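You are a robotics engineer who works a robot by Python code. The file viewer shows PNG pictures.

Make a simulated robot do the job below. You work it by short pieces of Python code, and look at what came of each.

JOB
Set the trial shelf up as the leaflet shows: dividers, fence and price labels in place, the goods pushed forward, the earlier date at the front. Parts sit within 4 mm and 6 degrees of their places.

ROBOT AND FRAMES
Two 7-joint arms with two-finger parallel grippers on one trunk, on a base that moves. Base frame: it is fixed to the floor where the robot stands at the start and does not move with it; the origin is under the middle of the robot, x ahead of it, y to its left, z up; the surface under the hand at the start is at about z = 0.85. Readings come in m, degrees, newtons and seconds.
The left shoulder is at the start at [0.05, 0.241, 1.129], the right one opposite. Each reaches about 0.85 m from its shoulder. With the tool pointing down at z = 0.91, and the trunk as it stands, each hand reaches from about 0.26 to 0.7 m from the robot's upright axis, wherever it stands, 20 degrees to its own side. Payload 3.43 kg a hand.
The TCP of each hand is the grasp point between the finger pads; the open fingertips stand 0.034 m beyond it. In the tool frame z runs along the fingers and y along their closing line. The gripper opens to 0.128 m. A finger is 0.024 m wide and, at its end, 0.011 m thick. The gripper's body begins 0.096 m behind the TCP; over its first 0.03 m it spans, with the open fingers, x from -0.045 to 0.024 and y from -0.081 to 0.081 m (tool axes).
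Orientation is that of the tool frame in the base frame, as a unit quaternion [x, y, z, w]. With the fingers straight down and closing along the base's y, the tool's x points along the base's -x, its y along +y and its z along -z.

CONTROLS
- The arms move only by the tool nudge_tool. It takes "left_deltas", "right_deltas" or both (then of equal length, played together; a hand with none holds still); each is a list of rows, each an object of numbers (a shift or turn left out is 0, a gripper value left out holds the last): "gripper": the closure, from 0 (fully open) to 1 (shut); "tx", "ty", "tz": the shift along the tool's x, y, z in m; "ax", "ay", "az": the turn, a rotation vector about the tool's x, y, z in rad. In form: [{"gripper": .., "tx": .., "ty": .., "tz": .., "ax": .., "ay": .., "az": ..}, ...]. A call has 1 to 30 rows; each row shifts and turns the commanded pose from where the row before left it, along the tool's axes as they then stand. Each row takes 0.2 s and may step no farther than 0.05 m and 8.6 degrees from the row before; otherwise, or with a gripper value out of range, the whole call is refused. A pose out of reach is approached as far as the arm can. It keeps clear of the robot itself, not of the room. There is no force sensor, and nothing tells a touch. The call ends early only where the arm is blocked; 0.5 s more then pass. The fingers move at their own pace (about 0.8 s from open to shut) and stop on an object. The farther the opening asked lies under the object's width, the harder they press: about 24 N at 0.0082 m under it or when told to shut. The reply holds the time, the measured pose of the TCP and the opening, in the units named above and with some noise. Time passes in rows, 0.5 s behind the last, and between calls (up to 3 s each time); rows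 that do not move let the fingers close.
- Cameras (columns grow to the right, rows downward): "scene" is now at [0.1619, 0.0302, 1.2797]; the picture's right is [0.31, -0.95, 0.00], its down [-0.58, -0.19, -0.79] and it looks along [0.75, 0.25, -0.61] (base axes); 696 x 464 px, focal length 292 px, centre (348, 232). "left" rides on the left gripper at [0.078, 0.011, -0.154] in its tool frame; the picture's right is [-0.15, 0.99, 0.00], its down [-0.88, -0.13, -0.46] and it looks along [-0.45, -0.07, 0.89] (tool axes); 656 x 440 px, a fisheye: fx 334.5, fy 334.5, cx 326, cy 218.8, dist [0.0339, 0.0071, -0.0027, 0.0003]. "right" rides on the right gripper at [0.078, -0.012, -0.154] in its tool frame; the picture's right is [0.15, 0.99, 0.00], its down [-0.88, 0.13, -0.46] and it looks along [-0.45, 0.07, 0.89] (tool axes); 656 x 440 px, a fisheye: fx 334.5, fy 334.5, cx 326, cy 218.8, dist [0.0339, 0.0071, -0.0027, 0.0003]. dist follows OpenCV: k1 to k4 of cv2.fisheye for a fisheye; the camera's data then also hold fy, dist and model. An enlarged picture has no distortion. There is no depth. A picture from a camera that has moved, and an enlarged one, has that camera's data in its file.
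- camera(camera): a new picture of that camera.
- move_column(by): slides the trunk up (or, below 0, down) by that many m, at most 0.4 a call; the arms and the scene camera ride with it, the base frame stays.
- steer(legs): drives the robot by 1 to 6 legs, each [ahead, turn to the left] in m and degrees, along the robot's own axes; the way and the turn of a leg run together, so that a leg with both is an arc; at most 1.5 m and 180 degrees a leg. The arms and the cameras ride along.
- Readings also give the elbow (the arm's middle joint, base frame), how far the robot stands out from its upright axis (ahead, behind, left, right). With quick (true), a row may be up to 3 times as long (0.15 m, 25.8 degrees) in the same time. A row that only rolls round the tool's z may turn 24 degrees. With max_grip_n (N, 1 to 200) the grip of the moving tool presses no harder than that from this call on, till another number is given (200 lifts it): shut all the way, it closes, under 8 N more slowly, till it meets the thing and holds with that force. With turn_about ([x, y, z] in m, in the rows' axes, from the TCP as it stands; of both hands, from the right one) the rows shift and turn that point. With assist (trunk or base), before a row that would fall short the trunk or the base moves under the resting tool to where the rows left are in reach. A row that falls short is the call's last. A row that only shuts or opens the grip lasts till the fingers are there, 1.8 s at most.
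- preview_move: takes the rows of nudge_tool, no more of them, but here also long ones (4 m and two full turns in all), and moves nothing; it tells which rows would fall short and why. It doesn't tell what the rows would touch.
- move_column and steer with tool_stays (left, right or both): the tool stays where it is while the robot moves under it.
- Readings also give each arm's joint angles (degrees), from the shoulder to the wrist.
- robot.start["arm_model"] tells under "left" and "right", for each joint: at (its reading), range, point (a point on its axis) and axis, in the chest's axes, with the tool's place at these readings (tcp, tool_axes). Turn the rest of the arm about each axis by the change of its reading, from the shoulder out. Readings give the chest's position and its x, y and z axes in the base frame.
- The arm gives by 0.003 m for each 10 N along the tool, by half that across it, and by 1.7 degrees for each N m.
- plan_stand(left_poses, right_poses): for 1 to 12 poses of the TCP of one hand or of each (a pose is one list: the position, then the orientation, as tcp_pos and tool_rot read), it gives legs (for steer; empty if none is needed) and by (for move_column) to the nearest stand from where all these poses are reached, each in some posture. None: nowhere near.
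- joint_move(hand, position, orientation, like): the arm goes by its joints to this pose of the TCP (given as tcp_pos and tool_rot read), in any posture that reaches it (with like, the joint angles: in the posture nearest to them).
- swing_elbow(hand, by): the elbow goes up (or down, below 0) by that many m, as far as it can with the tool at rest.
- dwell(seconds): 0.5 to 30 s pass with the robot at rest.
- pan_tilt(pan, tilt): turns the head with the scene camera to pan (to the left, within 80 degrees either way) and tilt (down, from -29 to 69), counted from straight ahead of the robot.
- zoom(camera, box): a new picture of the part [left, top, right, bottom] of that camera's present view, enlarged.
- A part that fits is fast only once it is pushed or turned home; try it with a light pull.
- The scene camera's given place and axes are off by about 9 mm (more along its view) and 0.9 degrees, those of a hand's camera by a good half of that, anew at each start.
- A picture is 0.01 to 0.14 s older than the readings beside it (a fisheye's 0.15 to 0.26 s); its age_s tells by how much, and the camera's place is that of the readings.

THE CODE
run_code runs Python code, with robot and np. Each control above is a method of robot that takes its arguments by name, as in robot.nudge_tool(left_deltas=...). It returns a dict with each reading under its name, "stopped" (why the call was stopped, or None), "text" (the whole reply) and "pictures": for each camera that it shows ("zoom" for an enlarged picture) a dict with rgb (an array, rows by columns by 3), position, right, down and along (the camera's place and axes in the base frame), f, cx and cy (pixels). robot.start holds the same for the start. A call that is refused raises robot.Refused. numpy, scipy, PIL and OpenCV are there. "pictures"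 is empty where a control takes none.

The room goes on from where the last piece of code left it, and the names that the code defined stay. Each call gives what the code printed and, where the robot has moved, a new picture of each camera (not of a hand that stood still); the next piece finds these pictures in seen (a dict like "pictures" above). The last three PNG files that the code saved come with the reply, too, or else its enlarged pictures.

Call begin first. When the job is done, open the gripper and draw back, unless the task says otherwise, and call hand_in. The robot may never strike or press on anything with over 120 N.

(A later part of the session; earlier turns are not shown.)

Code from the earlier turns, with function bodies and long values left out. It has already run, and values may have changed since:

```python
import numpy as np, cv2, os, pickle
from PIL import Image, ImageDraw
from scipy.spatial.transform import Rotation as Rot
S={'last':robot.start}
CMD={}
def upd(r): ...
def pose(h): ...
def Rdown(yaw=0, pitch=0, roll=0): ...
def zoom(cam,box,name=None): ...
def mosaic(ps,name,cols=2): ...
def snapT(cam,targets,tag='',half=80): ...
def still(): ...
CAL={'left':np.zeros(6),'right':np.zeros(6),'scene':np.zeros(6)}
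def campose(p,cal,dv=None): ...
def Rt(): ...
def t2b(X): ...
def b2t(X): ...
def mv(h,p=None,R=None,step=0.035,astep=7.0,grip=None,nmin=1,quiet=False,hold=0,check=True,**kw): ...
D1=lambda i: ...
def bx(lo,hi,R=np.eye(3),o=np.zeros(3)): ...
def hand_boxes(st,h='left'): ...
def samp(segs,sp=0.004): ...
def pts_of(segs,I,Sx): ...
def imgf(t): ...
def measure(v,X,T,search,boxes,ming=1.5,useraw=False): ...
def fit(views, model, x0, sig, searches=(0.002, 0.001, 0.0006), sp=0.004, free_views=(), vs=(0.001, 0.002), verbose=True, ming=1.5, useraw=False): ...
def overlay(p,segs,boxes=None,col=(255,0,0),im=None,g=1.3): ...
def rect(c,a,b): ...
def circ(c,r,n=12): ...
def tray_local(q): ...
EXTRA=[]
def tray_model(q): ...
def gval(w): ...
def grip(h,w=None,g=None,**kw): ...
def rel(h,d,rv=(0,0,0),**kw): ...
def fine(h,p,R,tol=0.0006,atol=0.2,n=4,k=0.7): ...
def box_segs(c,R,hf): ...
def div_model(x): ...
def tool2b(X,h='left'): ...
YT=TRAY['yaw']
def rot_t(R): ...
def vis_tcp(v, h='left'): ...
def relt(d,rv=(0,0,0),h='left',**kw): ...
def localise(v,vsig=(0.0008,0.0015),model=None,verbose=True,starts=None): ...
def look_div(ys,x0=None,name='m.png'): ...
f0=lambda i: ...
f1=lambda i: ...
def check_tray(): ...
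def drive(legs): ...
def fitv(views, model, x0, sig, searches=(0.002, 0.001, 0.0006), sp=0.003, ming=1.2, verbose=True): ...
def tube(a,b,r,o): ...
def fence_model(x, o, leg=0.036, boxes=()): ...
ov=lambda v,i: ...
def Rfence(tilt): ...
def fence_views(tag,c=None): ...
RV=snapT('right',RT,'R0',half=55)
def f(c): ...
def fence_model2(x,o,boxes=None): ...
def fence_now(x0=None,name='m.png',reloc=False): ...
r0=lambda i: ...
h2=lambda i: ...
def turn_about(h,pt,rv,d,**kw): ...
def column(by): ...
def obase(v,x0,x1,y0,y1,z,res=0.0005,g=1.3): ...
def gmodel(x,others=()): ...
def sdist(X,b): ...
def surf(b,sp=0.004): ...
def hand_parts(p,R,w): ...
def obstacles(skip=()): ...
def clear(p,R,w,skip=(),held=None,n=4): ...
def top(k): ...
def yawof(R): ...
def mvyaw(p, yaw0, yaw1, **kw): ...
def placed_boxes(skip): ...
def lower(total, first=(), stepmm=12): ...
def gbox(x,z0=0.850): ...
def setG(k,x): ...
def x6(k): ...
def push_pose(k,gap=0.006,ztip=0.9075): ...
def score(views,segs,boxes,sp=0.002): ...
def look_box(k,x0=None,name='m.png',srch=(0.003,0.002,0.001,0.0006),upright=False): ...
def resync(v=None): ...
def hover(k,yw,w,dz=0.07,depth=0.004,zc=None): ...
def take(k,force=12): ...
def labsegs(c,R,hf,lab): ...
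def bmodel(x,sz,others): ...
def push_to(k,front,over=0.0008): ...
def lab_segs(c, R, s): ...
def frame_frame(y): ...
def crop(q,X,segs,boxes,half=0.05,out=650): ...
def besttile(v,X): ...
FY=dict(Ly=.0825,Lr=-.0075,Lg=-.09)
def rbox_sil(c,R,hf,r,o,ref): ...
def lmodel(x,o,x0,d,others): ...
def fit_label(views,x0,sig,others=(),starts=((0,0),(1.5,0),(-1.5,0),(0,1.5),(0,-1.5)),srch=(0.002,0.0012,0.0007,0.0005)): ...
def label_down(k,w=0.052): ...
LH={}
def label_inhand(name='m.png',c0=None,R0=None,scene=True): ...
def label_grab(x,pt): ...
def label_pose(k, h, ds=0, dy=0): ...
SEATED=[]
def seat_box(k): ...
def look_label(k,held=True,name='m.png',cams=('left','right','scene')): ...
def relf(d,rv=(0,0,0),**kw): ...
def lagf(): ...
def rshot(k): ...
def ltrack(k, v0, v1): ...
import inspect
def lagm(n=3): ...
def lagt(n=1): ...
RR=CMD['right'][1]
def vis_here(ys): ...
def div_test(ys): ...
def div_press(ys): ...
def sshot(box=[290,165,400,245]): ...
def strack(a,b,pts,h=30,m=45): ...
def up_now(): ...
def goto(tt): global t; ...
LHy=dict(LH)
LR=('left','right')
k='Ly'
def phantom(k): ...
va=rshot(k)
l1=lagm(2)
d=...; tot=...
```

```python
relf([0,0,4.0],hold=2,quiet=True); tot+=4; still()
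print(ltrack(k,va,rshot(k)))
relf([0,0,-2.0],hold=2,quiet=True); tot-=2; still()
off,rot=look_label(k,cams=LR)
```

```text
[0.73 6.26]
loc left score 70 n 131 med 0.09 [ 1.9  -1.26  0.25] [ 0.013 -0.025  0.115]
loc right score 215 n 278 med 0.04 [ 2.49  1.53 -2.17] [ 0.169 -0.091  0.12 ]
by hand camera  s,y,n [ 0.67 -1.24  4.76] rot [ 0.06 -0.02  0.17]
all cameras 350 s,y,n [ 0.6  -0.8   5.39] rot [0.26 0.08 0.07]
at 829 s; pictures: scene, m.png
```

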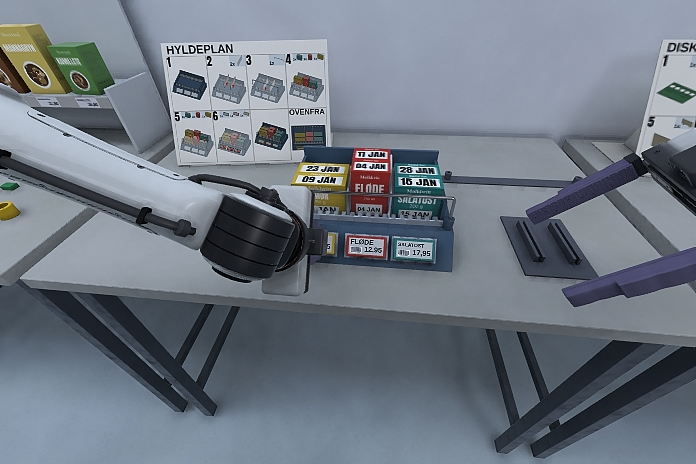

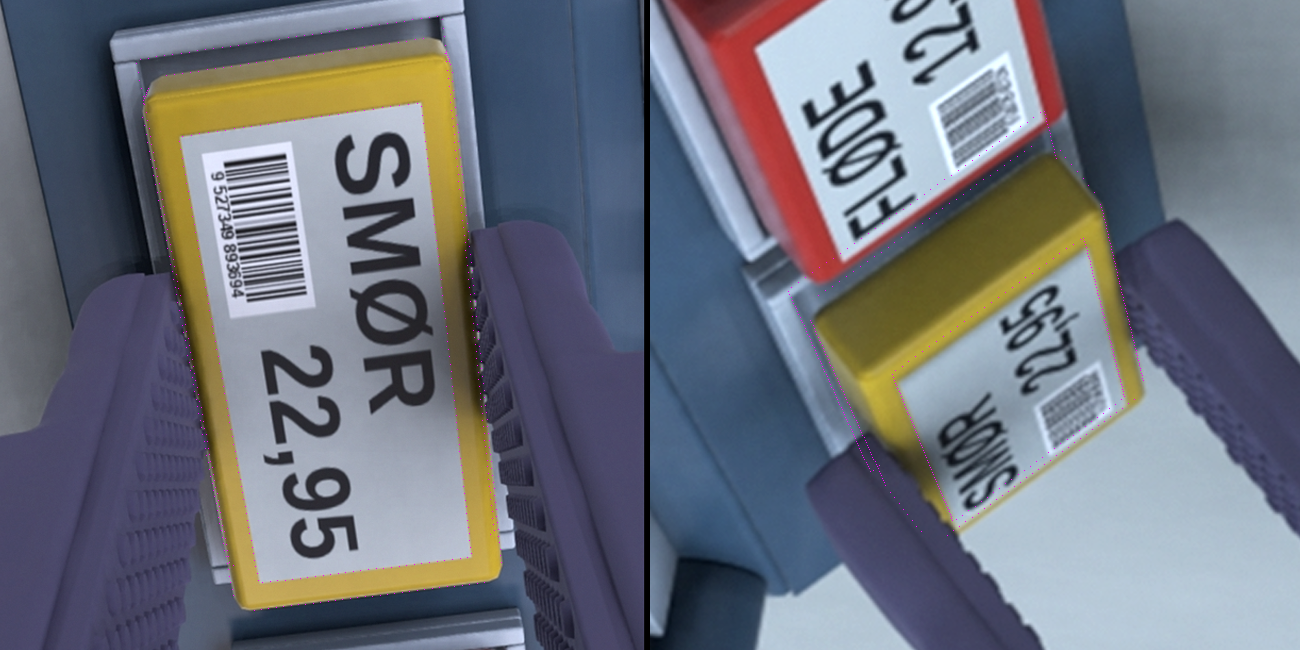

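```python
relf([-0.4,0.7,-1.0],hold=2,quiet=True); tot-=1
print(round(tot,1),(lagm(1)-l1).round(1), ltrack(k,va,rshot(k)))
for d in (-1.1,-1.1,-1.1,-1.2,-1.5,-1.5,-2.0,3.0,2.5,0.7,0.7):
    relf([0,0,d],hold=2,quiet=True); tot+=d
    tr=ltrack(k,va,rshot(k)); print(round(tot,1),(lagm(1)-l1).round(1), tr,S['last']['left_grip_width'])
off,rot=look_label(k,cams=LR)
```

```text
3.5 [ 2.5 -0.4 -0.9] [0.59 3.3 ]
2.4 [ 1.5 -0.8  0.6] [0.04 2.86] 0.0351
1.3 [ 2.3 -0.2  0.2] [0.55 2.17] 0.0351
0.2 [ 1.8 -0.5 -0.2] [0.46 0.18] 0.0351
-1.0 [ 1.9 -0.7  0.5] [ 0.07 -0.12] 0.0351
-2.5 [ 1.8 -0.7  1.9] [-0.03  0.07] 0.0351
-4.0 [ 1.8 -0.7  3.4] [-0.08  0.02] 0.0351
-6.0 [ 1.8 -0.8  5.4] [0.07 0.18] 0.0351
-3.0 [ 1.8 -0.7  2.4] [-0.05  0.08] 0.0351
-0.5 [ 1.9 -0.7  0. ] [-0.15 -0.03] 0.0351
0.2 [ 1.9 -0.7 -0.7] [ 0.02 -0.01] 0.0351
0.9 [ 1.9 -0.7 -1.4] [-0.04  0.  ] 0.0351
loc left score 69 n 123 med 0.11 [ 1.36 -1.45  0.1 ] [-0.042 -0.003  0.116]
loc right score 237 n 312 med 0.05 [2.   0.15 0.18] [ 0.069  0.031 -0.029]
by hand camera  s,y,n [ 0.02 -0.55 -0.06] rot [ 0.08 -0.08  0.25]
all cameras 354 s,y,n [-0.06 -0.1   0.41] rot [-1.04  0.13  0.21]
at 844 s; pictures: scene, left, m.png
```

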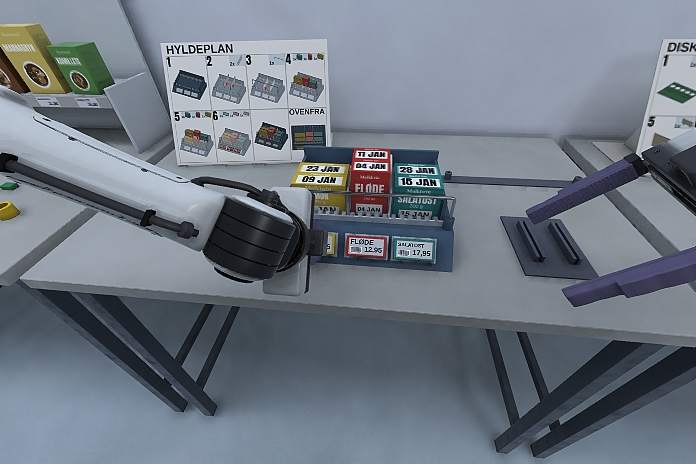

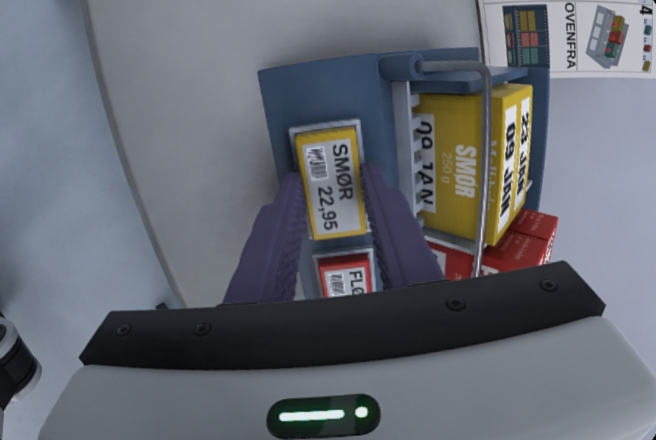

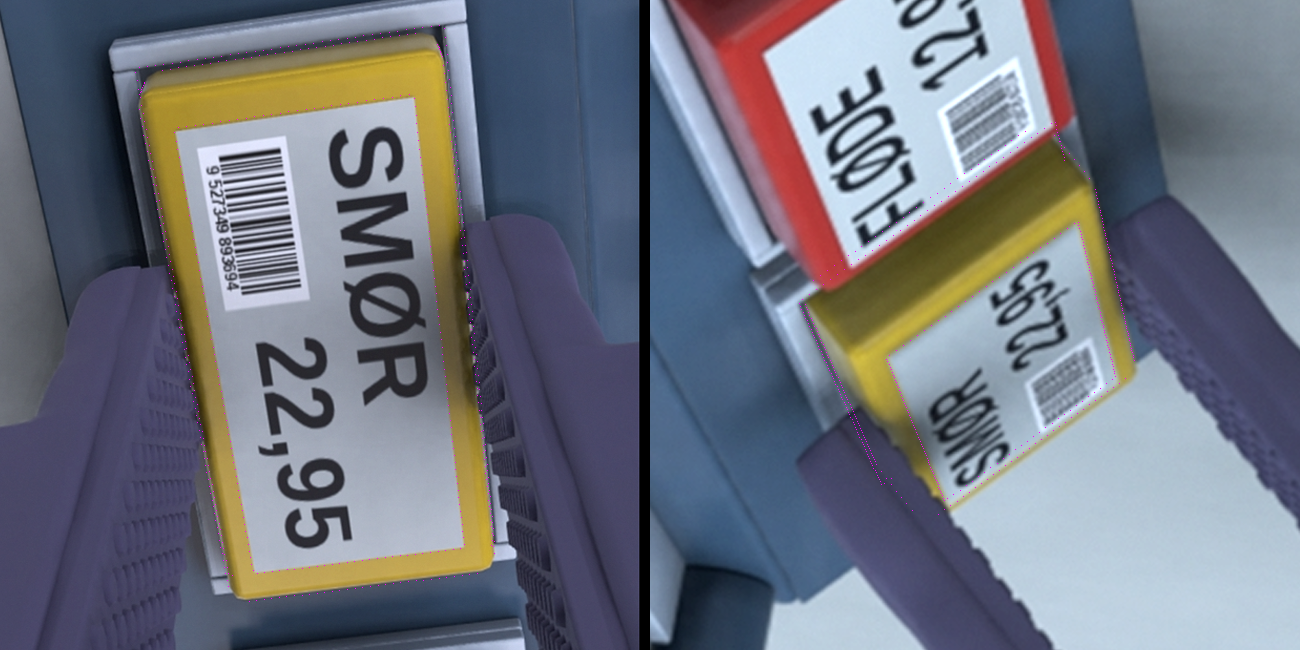

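```python
relf([0,0,-1.7],hold=2,quiet=True); tot-=1.7
grip('left',0.046); still()
print(ltrack(k,va,rshot(k)))
relf([0,0,50],step=0.01,hold=2); upd(robot.dwell(seconds=2))
print(ltrack(k,va,rshot(k)))
CMD['left']=(pose('left')[0],CMD['left'][1])
mv('left',[0.30,0.40,1.07],Rfence(20),quiet=True)
mv('left',[0.33,0.40,1.09],Rdown(YT),grip=1.0,quiet=True)
pF=t2b([0.0,0.055,0.967+0.034])
mv('left',pF+[0,0,0.03],Rdown(YT),hold=2); still()
RV['dv']=LH['rdv'].copy()
xl=np.r_[t2b([0.0037,0,0.9635]),(Rt()*Rot.from_euler('y',3.85,degrees=True)).as_euler('xyz'),0.149,0.00276,0.0622]
xf,tips=fence_now(xl)
```

```text
width 0.0459 None
[0.   0.01]
left at [0.3034 0.3473 0.9422] err mm [-0.9  0.4  0.1] deg [-0.23  0.   -0.04] w 0.0459 q [118.1, 34.9, -122.6, 133.4, 49.7, -73.9, 21.9]
[ 0. -0.]
left at [0.4071 0.3225 1.0288] err mm [ 0.2 -0.7 -2.2] deg [-0.34 -0.01  0.14] w 0.0001 q [118.1, 11.6, -118.7, 55.9, 125.2, -88.5, 40.1]
loc scene score 355 n 664 med 0.12 [-0.07 -0.59 -0.64] [ 0.044 -0.022  0.034]
loc right score 257 n 418 med 0.08 [ 2.12  0.05 -0.01] [ 0.087 -0.057  0.023]
fitv: [(305, 0.09), (346, 0.08)]
bar [  3.7794  -0.1063 963.5608] rot [0.0165 4.0352 0.0379] r,L [ 2.774 62.2  ] 
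 tipL-hole [ -0.69  -0.12 -21.94] tipR-hole [ -0.5   -0.06 -22.03]
at 855 s; pictures: scene, left, m.png
```

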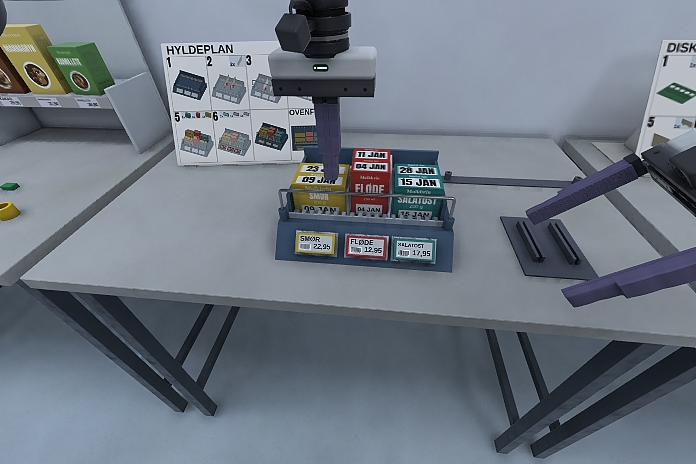

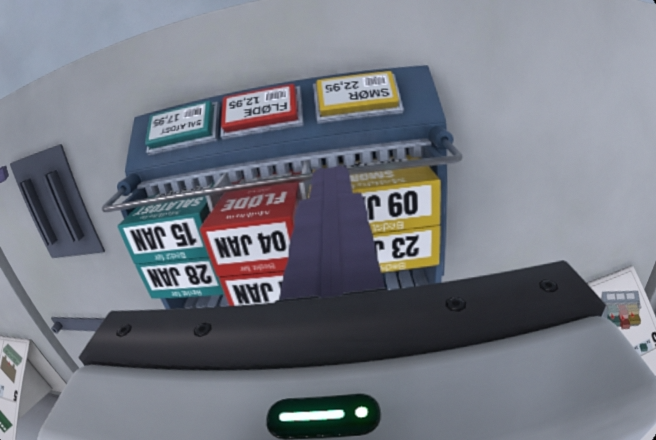

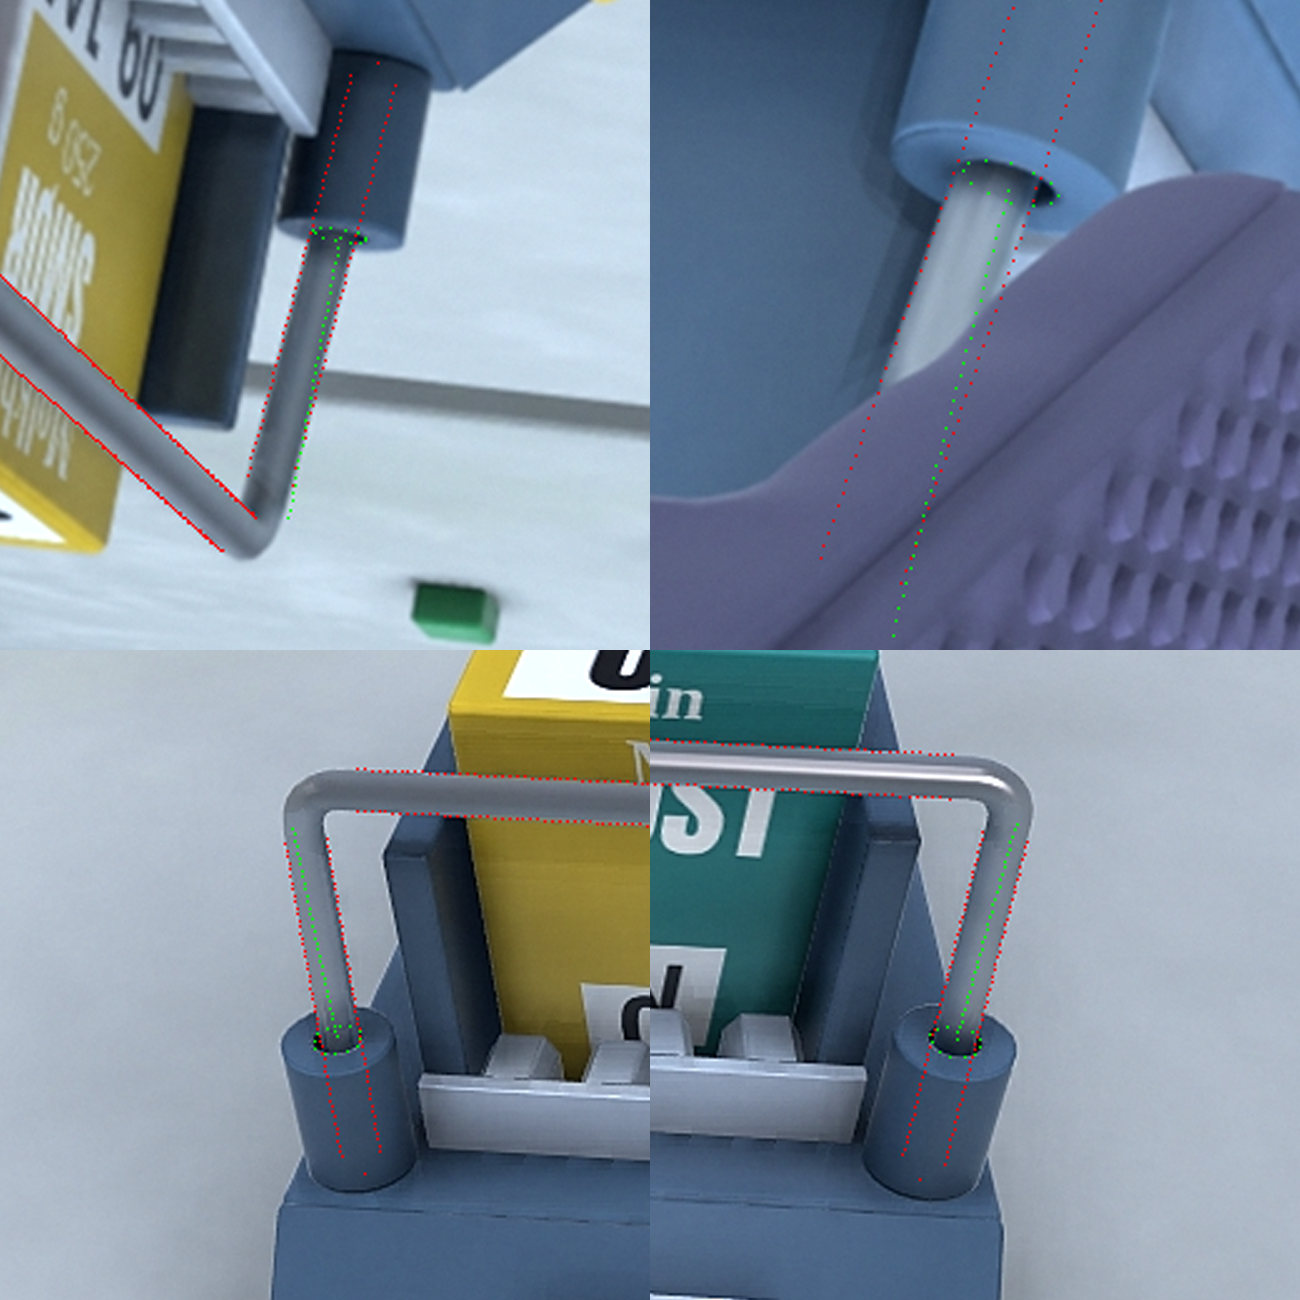

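```python
def fx(bar):   # start value for a fence whose bar stands at tray x = bar mm
    return np.r_[t2b([bar/1000,0,0.9633]),(Rt()*Rot.from_euler('y',(bar+0.5)/62.2)).as_euler('xyz'),0.149,0.00277,0.0622]
import io,contextlib
def fmeas(guesses):
    best=None
    for g in guesses:
        with contextlib.redirect_stdout(io.StringIO()) as o: x,tp=fence_now(fx(g))
        b=b2t(x[:3])*1000; r=rot_t(Rot.from_euler('xyz',x[3:6])); bad=abs(b[2]-963.3)+abs(r[0])*3+abs(r[2])*3
        if best is None or bad<best[0]: best=(bad,b,r,tp)
        if bad<0.9: break
    print('fence bar',best[1].round(2),'rot',best[2].round(2),'tips',best[3][0].round(1),best[3][1].round(1),'bad %.1f'%best[0]); return best[1][0],best[2][1]
def touch():
    e=lagt(2)
    for i in range(8):
        relt([0,0,-1.0],step=0.004,quiet=True,check=False,hold=1); l=lagt()-e; print(l.round(1),end=' ')
        if l[2]>1.5: break
    print(); return e
mv('left',pF+[0,0,0.004],Rdown(YT),step=0.008,hold=2); still()
v,pt=vis_here(0.055)
relt([-0.5-pt[0],0,1002.0-pt[2]],quiet=True,check=False,hold=1)
e0=touch()
bar,tilt=fmeas([3.7])
for i in range(4):
    relt([-np.radians(tilt)*62.2,0,0],step=0.001,quiet=True,check=False,hold=1); print((lagt()-e0).round(1))
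    bar,tilt=fmeas([0,2,-2])
    if abs(tilt)<0.45: break
```

```text
left at [0.4086 0.3234 1.004 ] err mm [ 1.7  0.2 -1. ] deg [-0.34 -0.13  0.14] w 0.0001 q [116.1, 12.6, -118.9, 58.4, 123.5, -85.5, 41.3]
loc left score 178 n 232 med 0.06 [ 0.45  0.12 -1.19] [-0.036 -0.039 -0.026]
tcp vis [   2.266    55.0462 1002.962 ] reading [   1.7119   55.0947 1004.1   ] cmd [  -0.   55. 1005.]
[-0.2  2.6 -0.2] [-1.1  2.   0.8] [-1.   2.   1.9] 
fence bar [  3.86  -0.09 963.49] rot [-0.01  4.14  0.03] tips [ -0.7  -0.1 -22.1] [ -0.6  -0.1 -22. ] bad 0.3
[-0.8  0.8  0.1]
fence bar [  3.84  -0.09 963.52] rot [0.   4.07 0.03] tips [ -0.7  -0.1 -22. ] [ -0.5  -0.1 -22. ] bad 0.3
[ 0.6  1.5 -1.2]
fence bar [  3.75  -0.11 963.57] rot [0.01 3.92 0.04] tips [ -0.6  -0.1 -22. ] [ -0.4  -0.1 -22. ] bad 0.4
[-0.6  0.5 -0.7]
fence bar [  3.77  -0.09 963.57] rot [0.01 3.95 0.03] tips [ -0.6  -0.1 -22. ] [ -0.4  -0.  -22. ] bad 0.4
[-0.1  1.8  0.2]
fence bar [  3.78  -0.1  963.56] rot [0.01 3.99 0.03] tips [ -0.6  -0.1 -22. ] [ -0.5  -0.  -22. ] bad 0.4
at 869 s; pictures: scene, left, m.png
```

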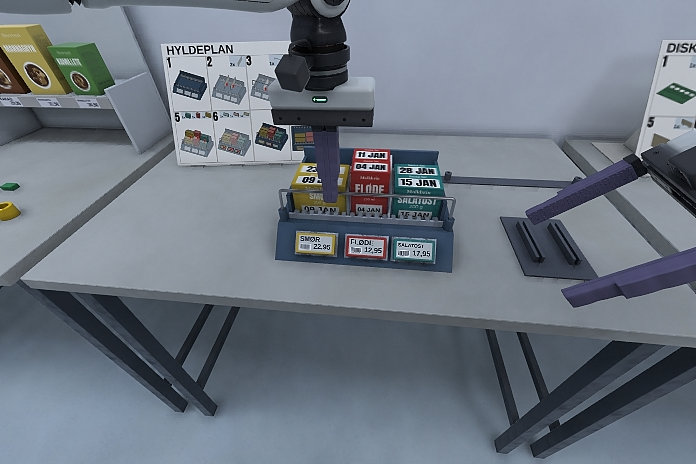

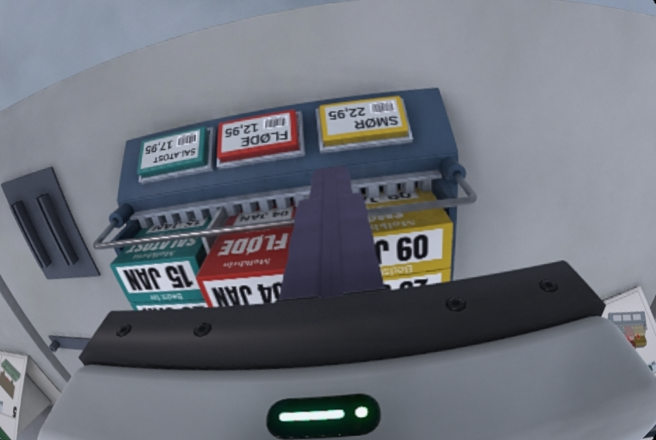

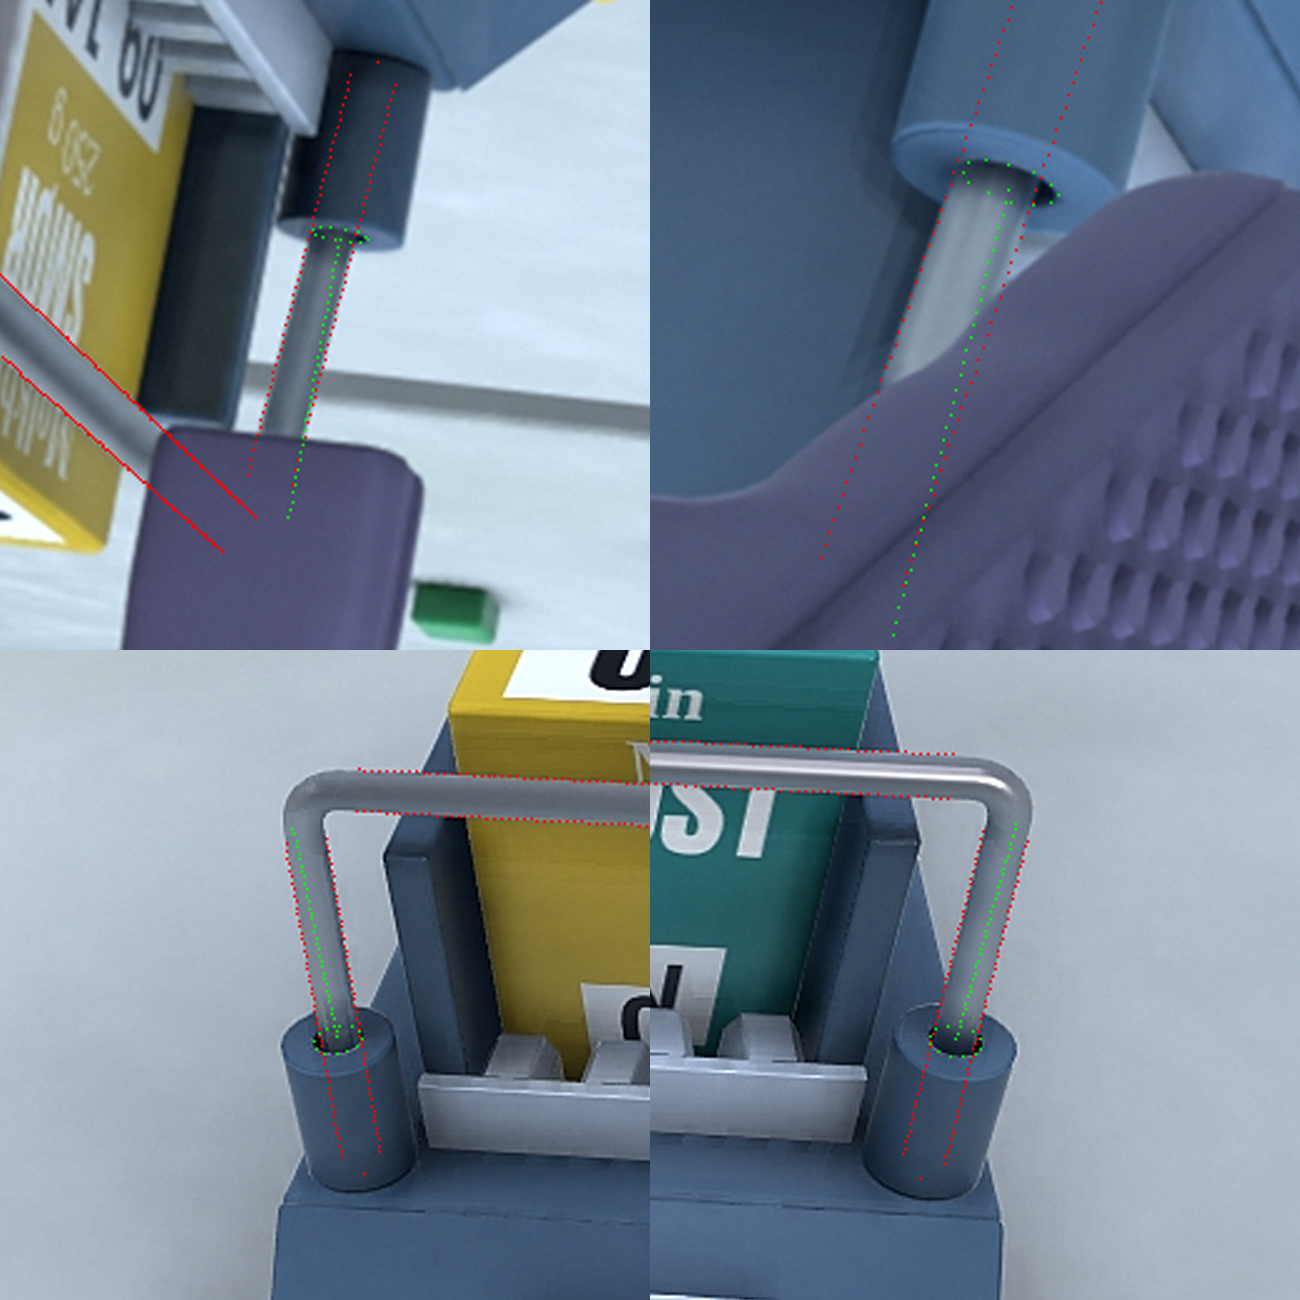

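```python
relt([0,0,8],quiet=True,check=False,step=0.004,hold=1)
v,pt=vis_here(0.055)
relt([-0.5-pt[0],0,0],quiet=True,check=False,step=0.006,hold=2); still()
v,pt=vis_here(0.055)
relt([-0.5-pt[0],0,999.7-3.0-pt[2]],quiet=True,check=False,step=0.002,hold=2); print((lagt()-e0).round(1))
v,pt=vis_here(0.055)
bar,tilt=fmeas([3.7])
relt([-np.radians(tilt)*62.2,0,0],step=0.001,quiet=True,check=False,hold=1); print((lagt()-e0).round(1))
bar,tilt=fmeas([0,2,-2,3.7])
```

```text
loc left score 182 n 243 med 0.05 [ 0.05  0.28 -0.92] [-0.006 -0.02  -0.073]
tcp vis [ -19.0526   54.6844 1007.9036] reading [ -19.1668   54.5214 1008.8   ] cmd [ -20.2364   55.     1009.038 ]
loc left score 184 n 242 med 0.05 [-0.53 -0.51 -0.95] [-0.051  0.045 -0.036]
tcp vis [  -2.9519   51.987  1007.192 ] reading [  -2.2521   52.6418 1008.2   ] cmd [  -1.6838   55.     1009.038 ]
[0.7 1.3 0.8]
loc left score 114 n 182 med 0.08 [-2.6  -0.21  0.7 ] [-0.027 -0.138  0.028]
tcp vis [ -0.4901  53.683  999.5861] reading [  1.729  53.791 998.7  ] cmd [  0.7681  55.     998.5461]
fence bar [  3.71  -0.1  963.38] rot [-0.01  4.07  0.02] tips [ -0.8  -0.1 -22.2] [ -0.6  -0.1 -22.1] bad 0.2
[-1.6  1.9  0.9]
fence bar [ -0.24   0.29 963.3 ] rot [0.01 0.39 0.03] tips [ -0.7   0.3 -22.4] [ -0.6   0.3 -22.4] bad 0.1
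at 876 s; pictures: scene, left, m.png
```

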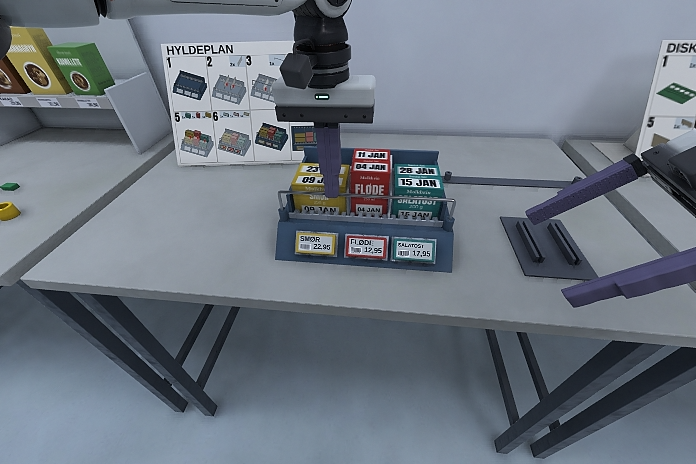

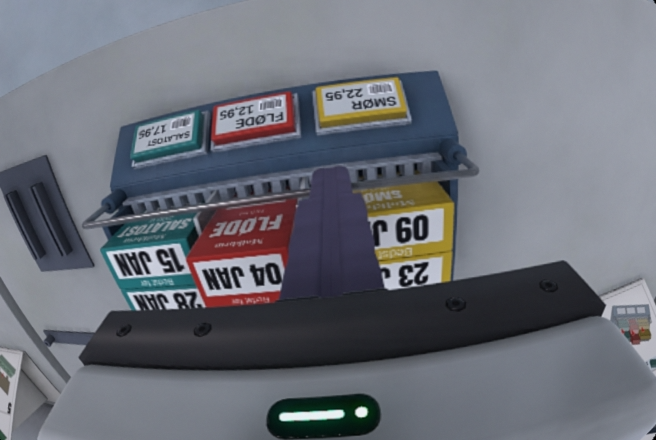

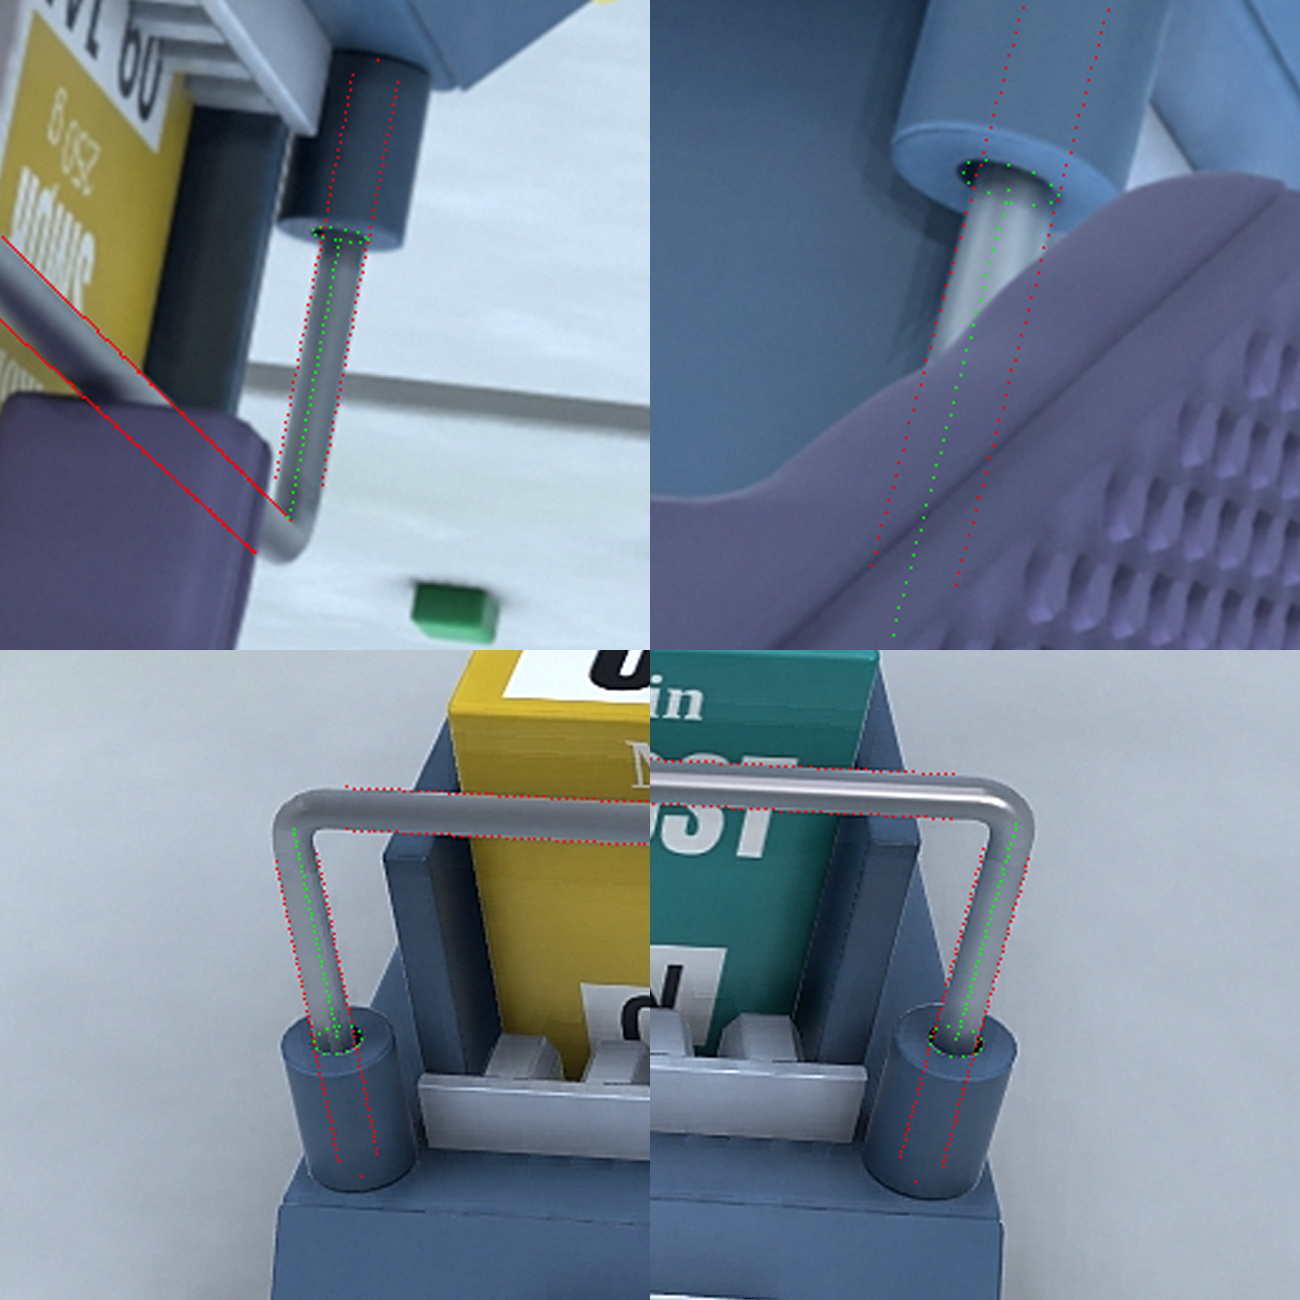

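```python
relt([-0.6,0,0],step=0.001,quiet=True,check=False,hold=1); print((lagt()-e0).round(1))
bar,tilt=fmeas([-0.5,-2,2])
relt([-0.5,0,4],step=0.001,quiet=True,check=False,hold=1)
relt([0,0,25],step=0.01,quiet=True,check=False,hold=1); upd(robot.dwell(seconds=5))
bar,tilt=fmeas([-0.5,3.7,-3.7])
```

```text
[-2.3  1.4  0.9]
fence bar [ -0.8    0.15 963.81] rot [ 0.01 -0.82  0.01] tips [  0.1   0.  -21.9] [  0.1   0.3 -21.9] bad 0.6
fence bar [ -0.     0.23 963.51] rot [-0.01  0.09  0.02] tips [ -0.1   0.2 -22.2] [ -0.1   0.2 -22.2] bad 0.3
at 884 s; pictures: scene, left, m.png
```

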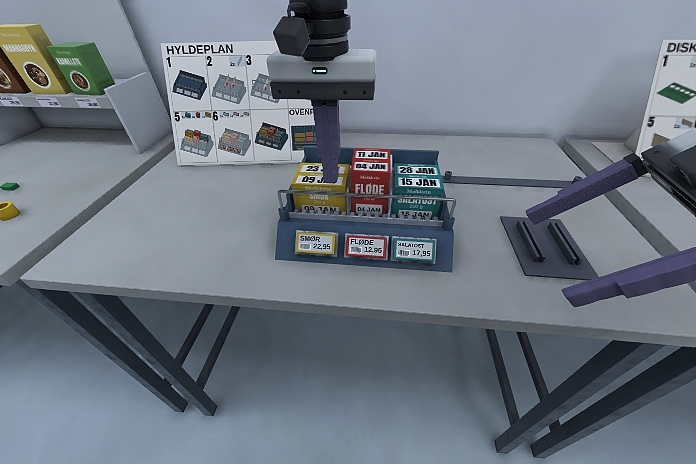

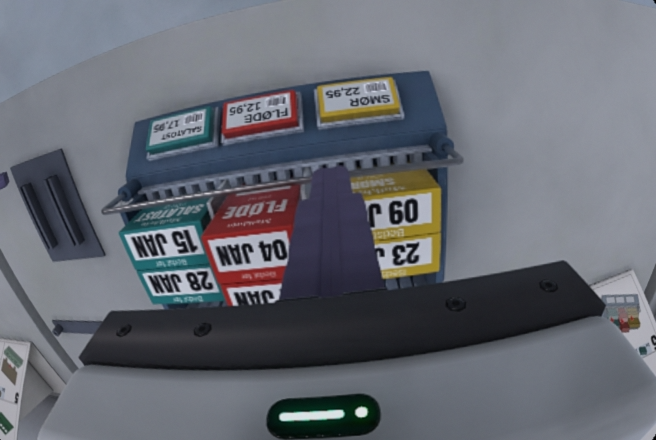

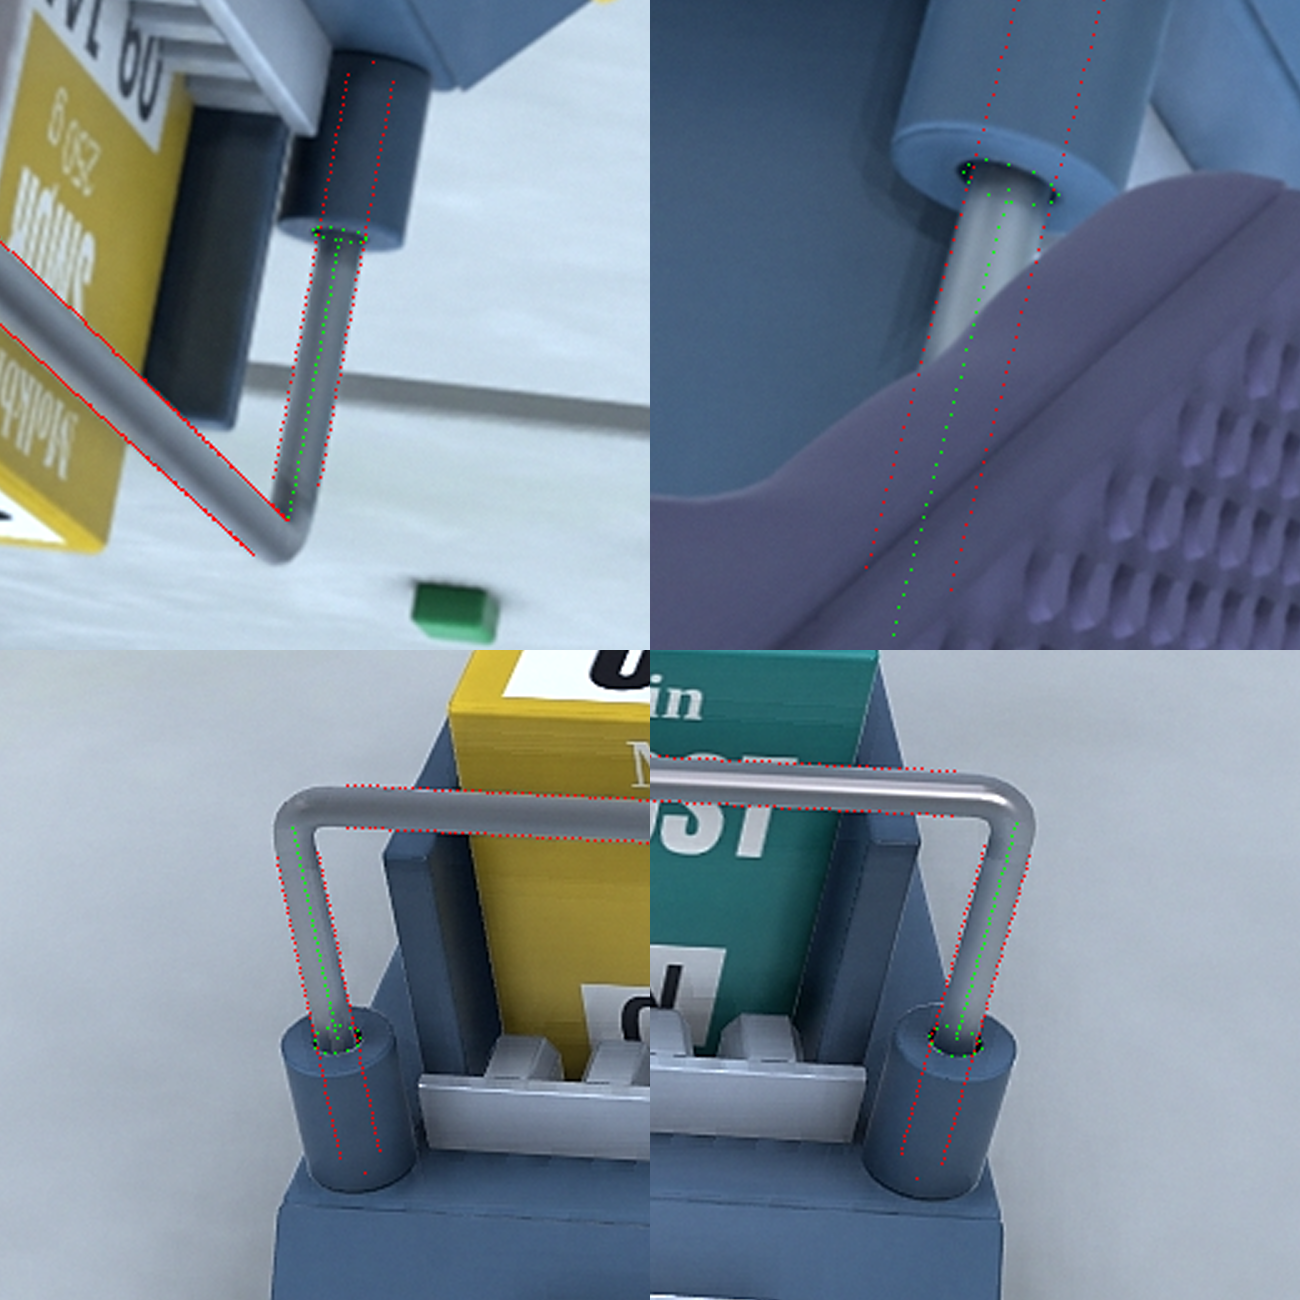

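```python
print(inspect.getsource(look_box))
mv('left',t2b([0.05,0.03,1.10]),Rdown(YT),step=0.02,grip=0.0,hold=5); still()
```

```text
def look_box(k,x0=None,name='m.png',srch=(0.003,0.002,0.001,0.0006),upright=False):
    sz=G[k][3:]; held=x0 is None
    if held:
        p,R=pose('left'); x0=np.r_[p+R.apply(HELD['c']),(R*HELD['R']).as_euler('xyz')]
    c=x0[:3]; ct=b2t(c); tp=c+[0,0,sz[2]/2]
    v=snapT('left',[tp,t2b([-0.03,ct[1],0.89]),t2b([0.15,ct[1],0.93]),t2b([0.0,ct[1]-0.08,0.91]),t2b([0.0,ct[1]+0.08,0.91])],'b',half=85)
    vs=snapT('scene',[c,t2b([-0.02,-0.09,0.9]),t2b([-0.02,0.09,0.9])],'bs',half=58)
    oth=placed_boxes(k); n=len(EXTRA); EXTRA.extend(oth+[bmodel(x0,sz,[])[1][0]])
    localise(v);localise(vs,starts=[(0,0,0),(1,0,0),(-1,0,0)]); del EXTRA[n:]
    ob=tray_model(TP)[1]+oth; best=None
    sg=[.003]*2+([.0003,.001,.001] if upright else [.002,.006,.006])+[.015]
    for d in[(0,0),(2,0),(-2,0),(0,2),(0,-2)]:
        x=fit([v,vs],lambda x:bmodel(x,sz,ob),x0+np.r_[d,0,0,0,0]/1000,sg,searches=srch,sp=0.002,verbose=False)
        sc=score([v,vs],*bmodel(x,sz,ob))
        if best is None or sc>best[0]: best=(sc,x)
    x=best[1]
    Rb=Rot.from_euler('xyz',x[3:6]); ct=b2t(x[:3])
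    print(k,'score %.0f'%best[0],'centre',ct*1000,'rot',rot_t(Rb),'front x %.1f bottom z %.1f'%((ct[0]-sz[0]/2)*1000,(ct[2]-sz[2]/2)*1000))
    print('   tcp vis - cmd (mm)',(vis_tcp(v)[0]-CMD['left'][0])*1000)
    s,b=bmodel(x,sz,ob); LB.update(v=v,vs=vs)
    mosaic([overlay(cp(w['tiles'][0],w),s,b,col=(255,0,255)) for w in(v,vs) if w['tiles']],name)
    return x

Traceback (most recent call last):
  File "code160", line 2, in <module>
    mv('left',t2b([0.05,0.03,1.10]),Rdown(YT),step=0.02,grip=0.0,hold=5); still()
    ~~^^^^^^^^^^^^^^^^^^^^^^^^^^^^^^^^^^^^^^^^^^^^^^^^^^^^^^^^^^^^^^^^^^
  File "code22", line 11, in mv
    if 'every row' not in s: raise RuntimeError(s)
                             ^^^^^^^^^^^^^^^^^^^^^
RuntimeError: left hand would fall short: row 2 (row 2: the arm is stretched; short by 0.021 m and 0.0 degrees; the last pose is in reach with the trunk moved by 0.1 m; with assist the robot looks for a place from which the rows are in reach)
at 884 s; pictures: scene
```

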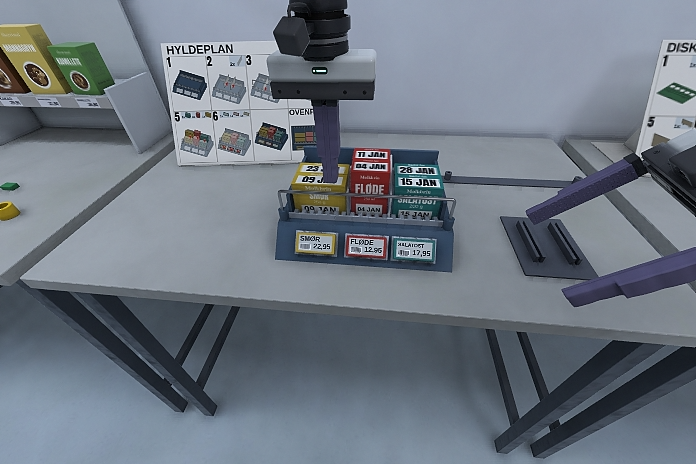

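```python
mv('left',t2b([-0.01,0.045,1.08]),Rdown(YT),step=0.02,quiet=True)
mv('left',t2b([0.0,0.0,1.085]),Rdown(YT,10),step=0.02,grip=0.0,hold=6); still()
for kk in ('y09','r04','g15','y23','r11','g28'):
    with contextlib.redirect_stdout(io.StringIO()) as o: x=look_box(kk,x6(kk),upright=True,name='b.png')
    print([l for l in o.getvalue().split('\n') if l.startswith(kk)][0])
v=snapT('left',[t2b([0.06,0.0,0.95])],'o',half=170)
z=zoom('scene',[262,135,466,280])
mosaic([v['tiles'][0]['rgb'],z['rgb']],'m.png')
```

```text
left at [0.408  0.2692 1.0826] err mm [-2.4  0.9 -2.4] deg [-0.09 -0.1   0.03] w 0.1278 q [124.8, 6.7, -117.0, 58.4, 123.0, -84.8, 47.5]
y09 score 362 centre [ 34.4707  81.8999 937.183 ] rot [-0.1881 -0.1683 -0.1028] front x 15.9 bottom z 902.6
r04 score 396 centre [ 37.0664  -7.7015 949.989 ] rot [-0.0321  0.0368  0.0469] front x 16.7 bottom z 900.3
g15 score 380 centre [ 34.7362 -89.609  939.8823] rot [ 0.2031 -0.1398  0.3972] front x 15.0 bottom z 903.4
y23 score 254 centre [ 72.927   82.6856 935.1348] rot [-0.1201  0.1629 -0.2829] front x 54.4 bottom z 900.6
r11 score 277 centre [ 79.2241  -6.6197 950.2475] rot [-0.0082  0.0106  0.1416] front x 58.9 bottom z 900.6
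g28 score 273 centre [ 75.6314 -90.544  937.3666] rot [ 0.0468  0.0995 -0.2113] front x 55.9 bottom z 900.9
at 887 s; pictures: scene, left, b.png, m.png
```

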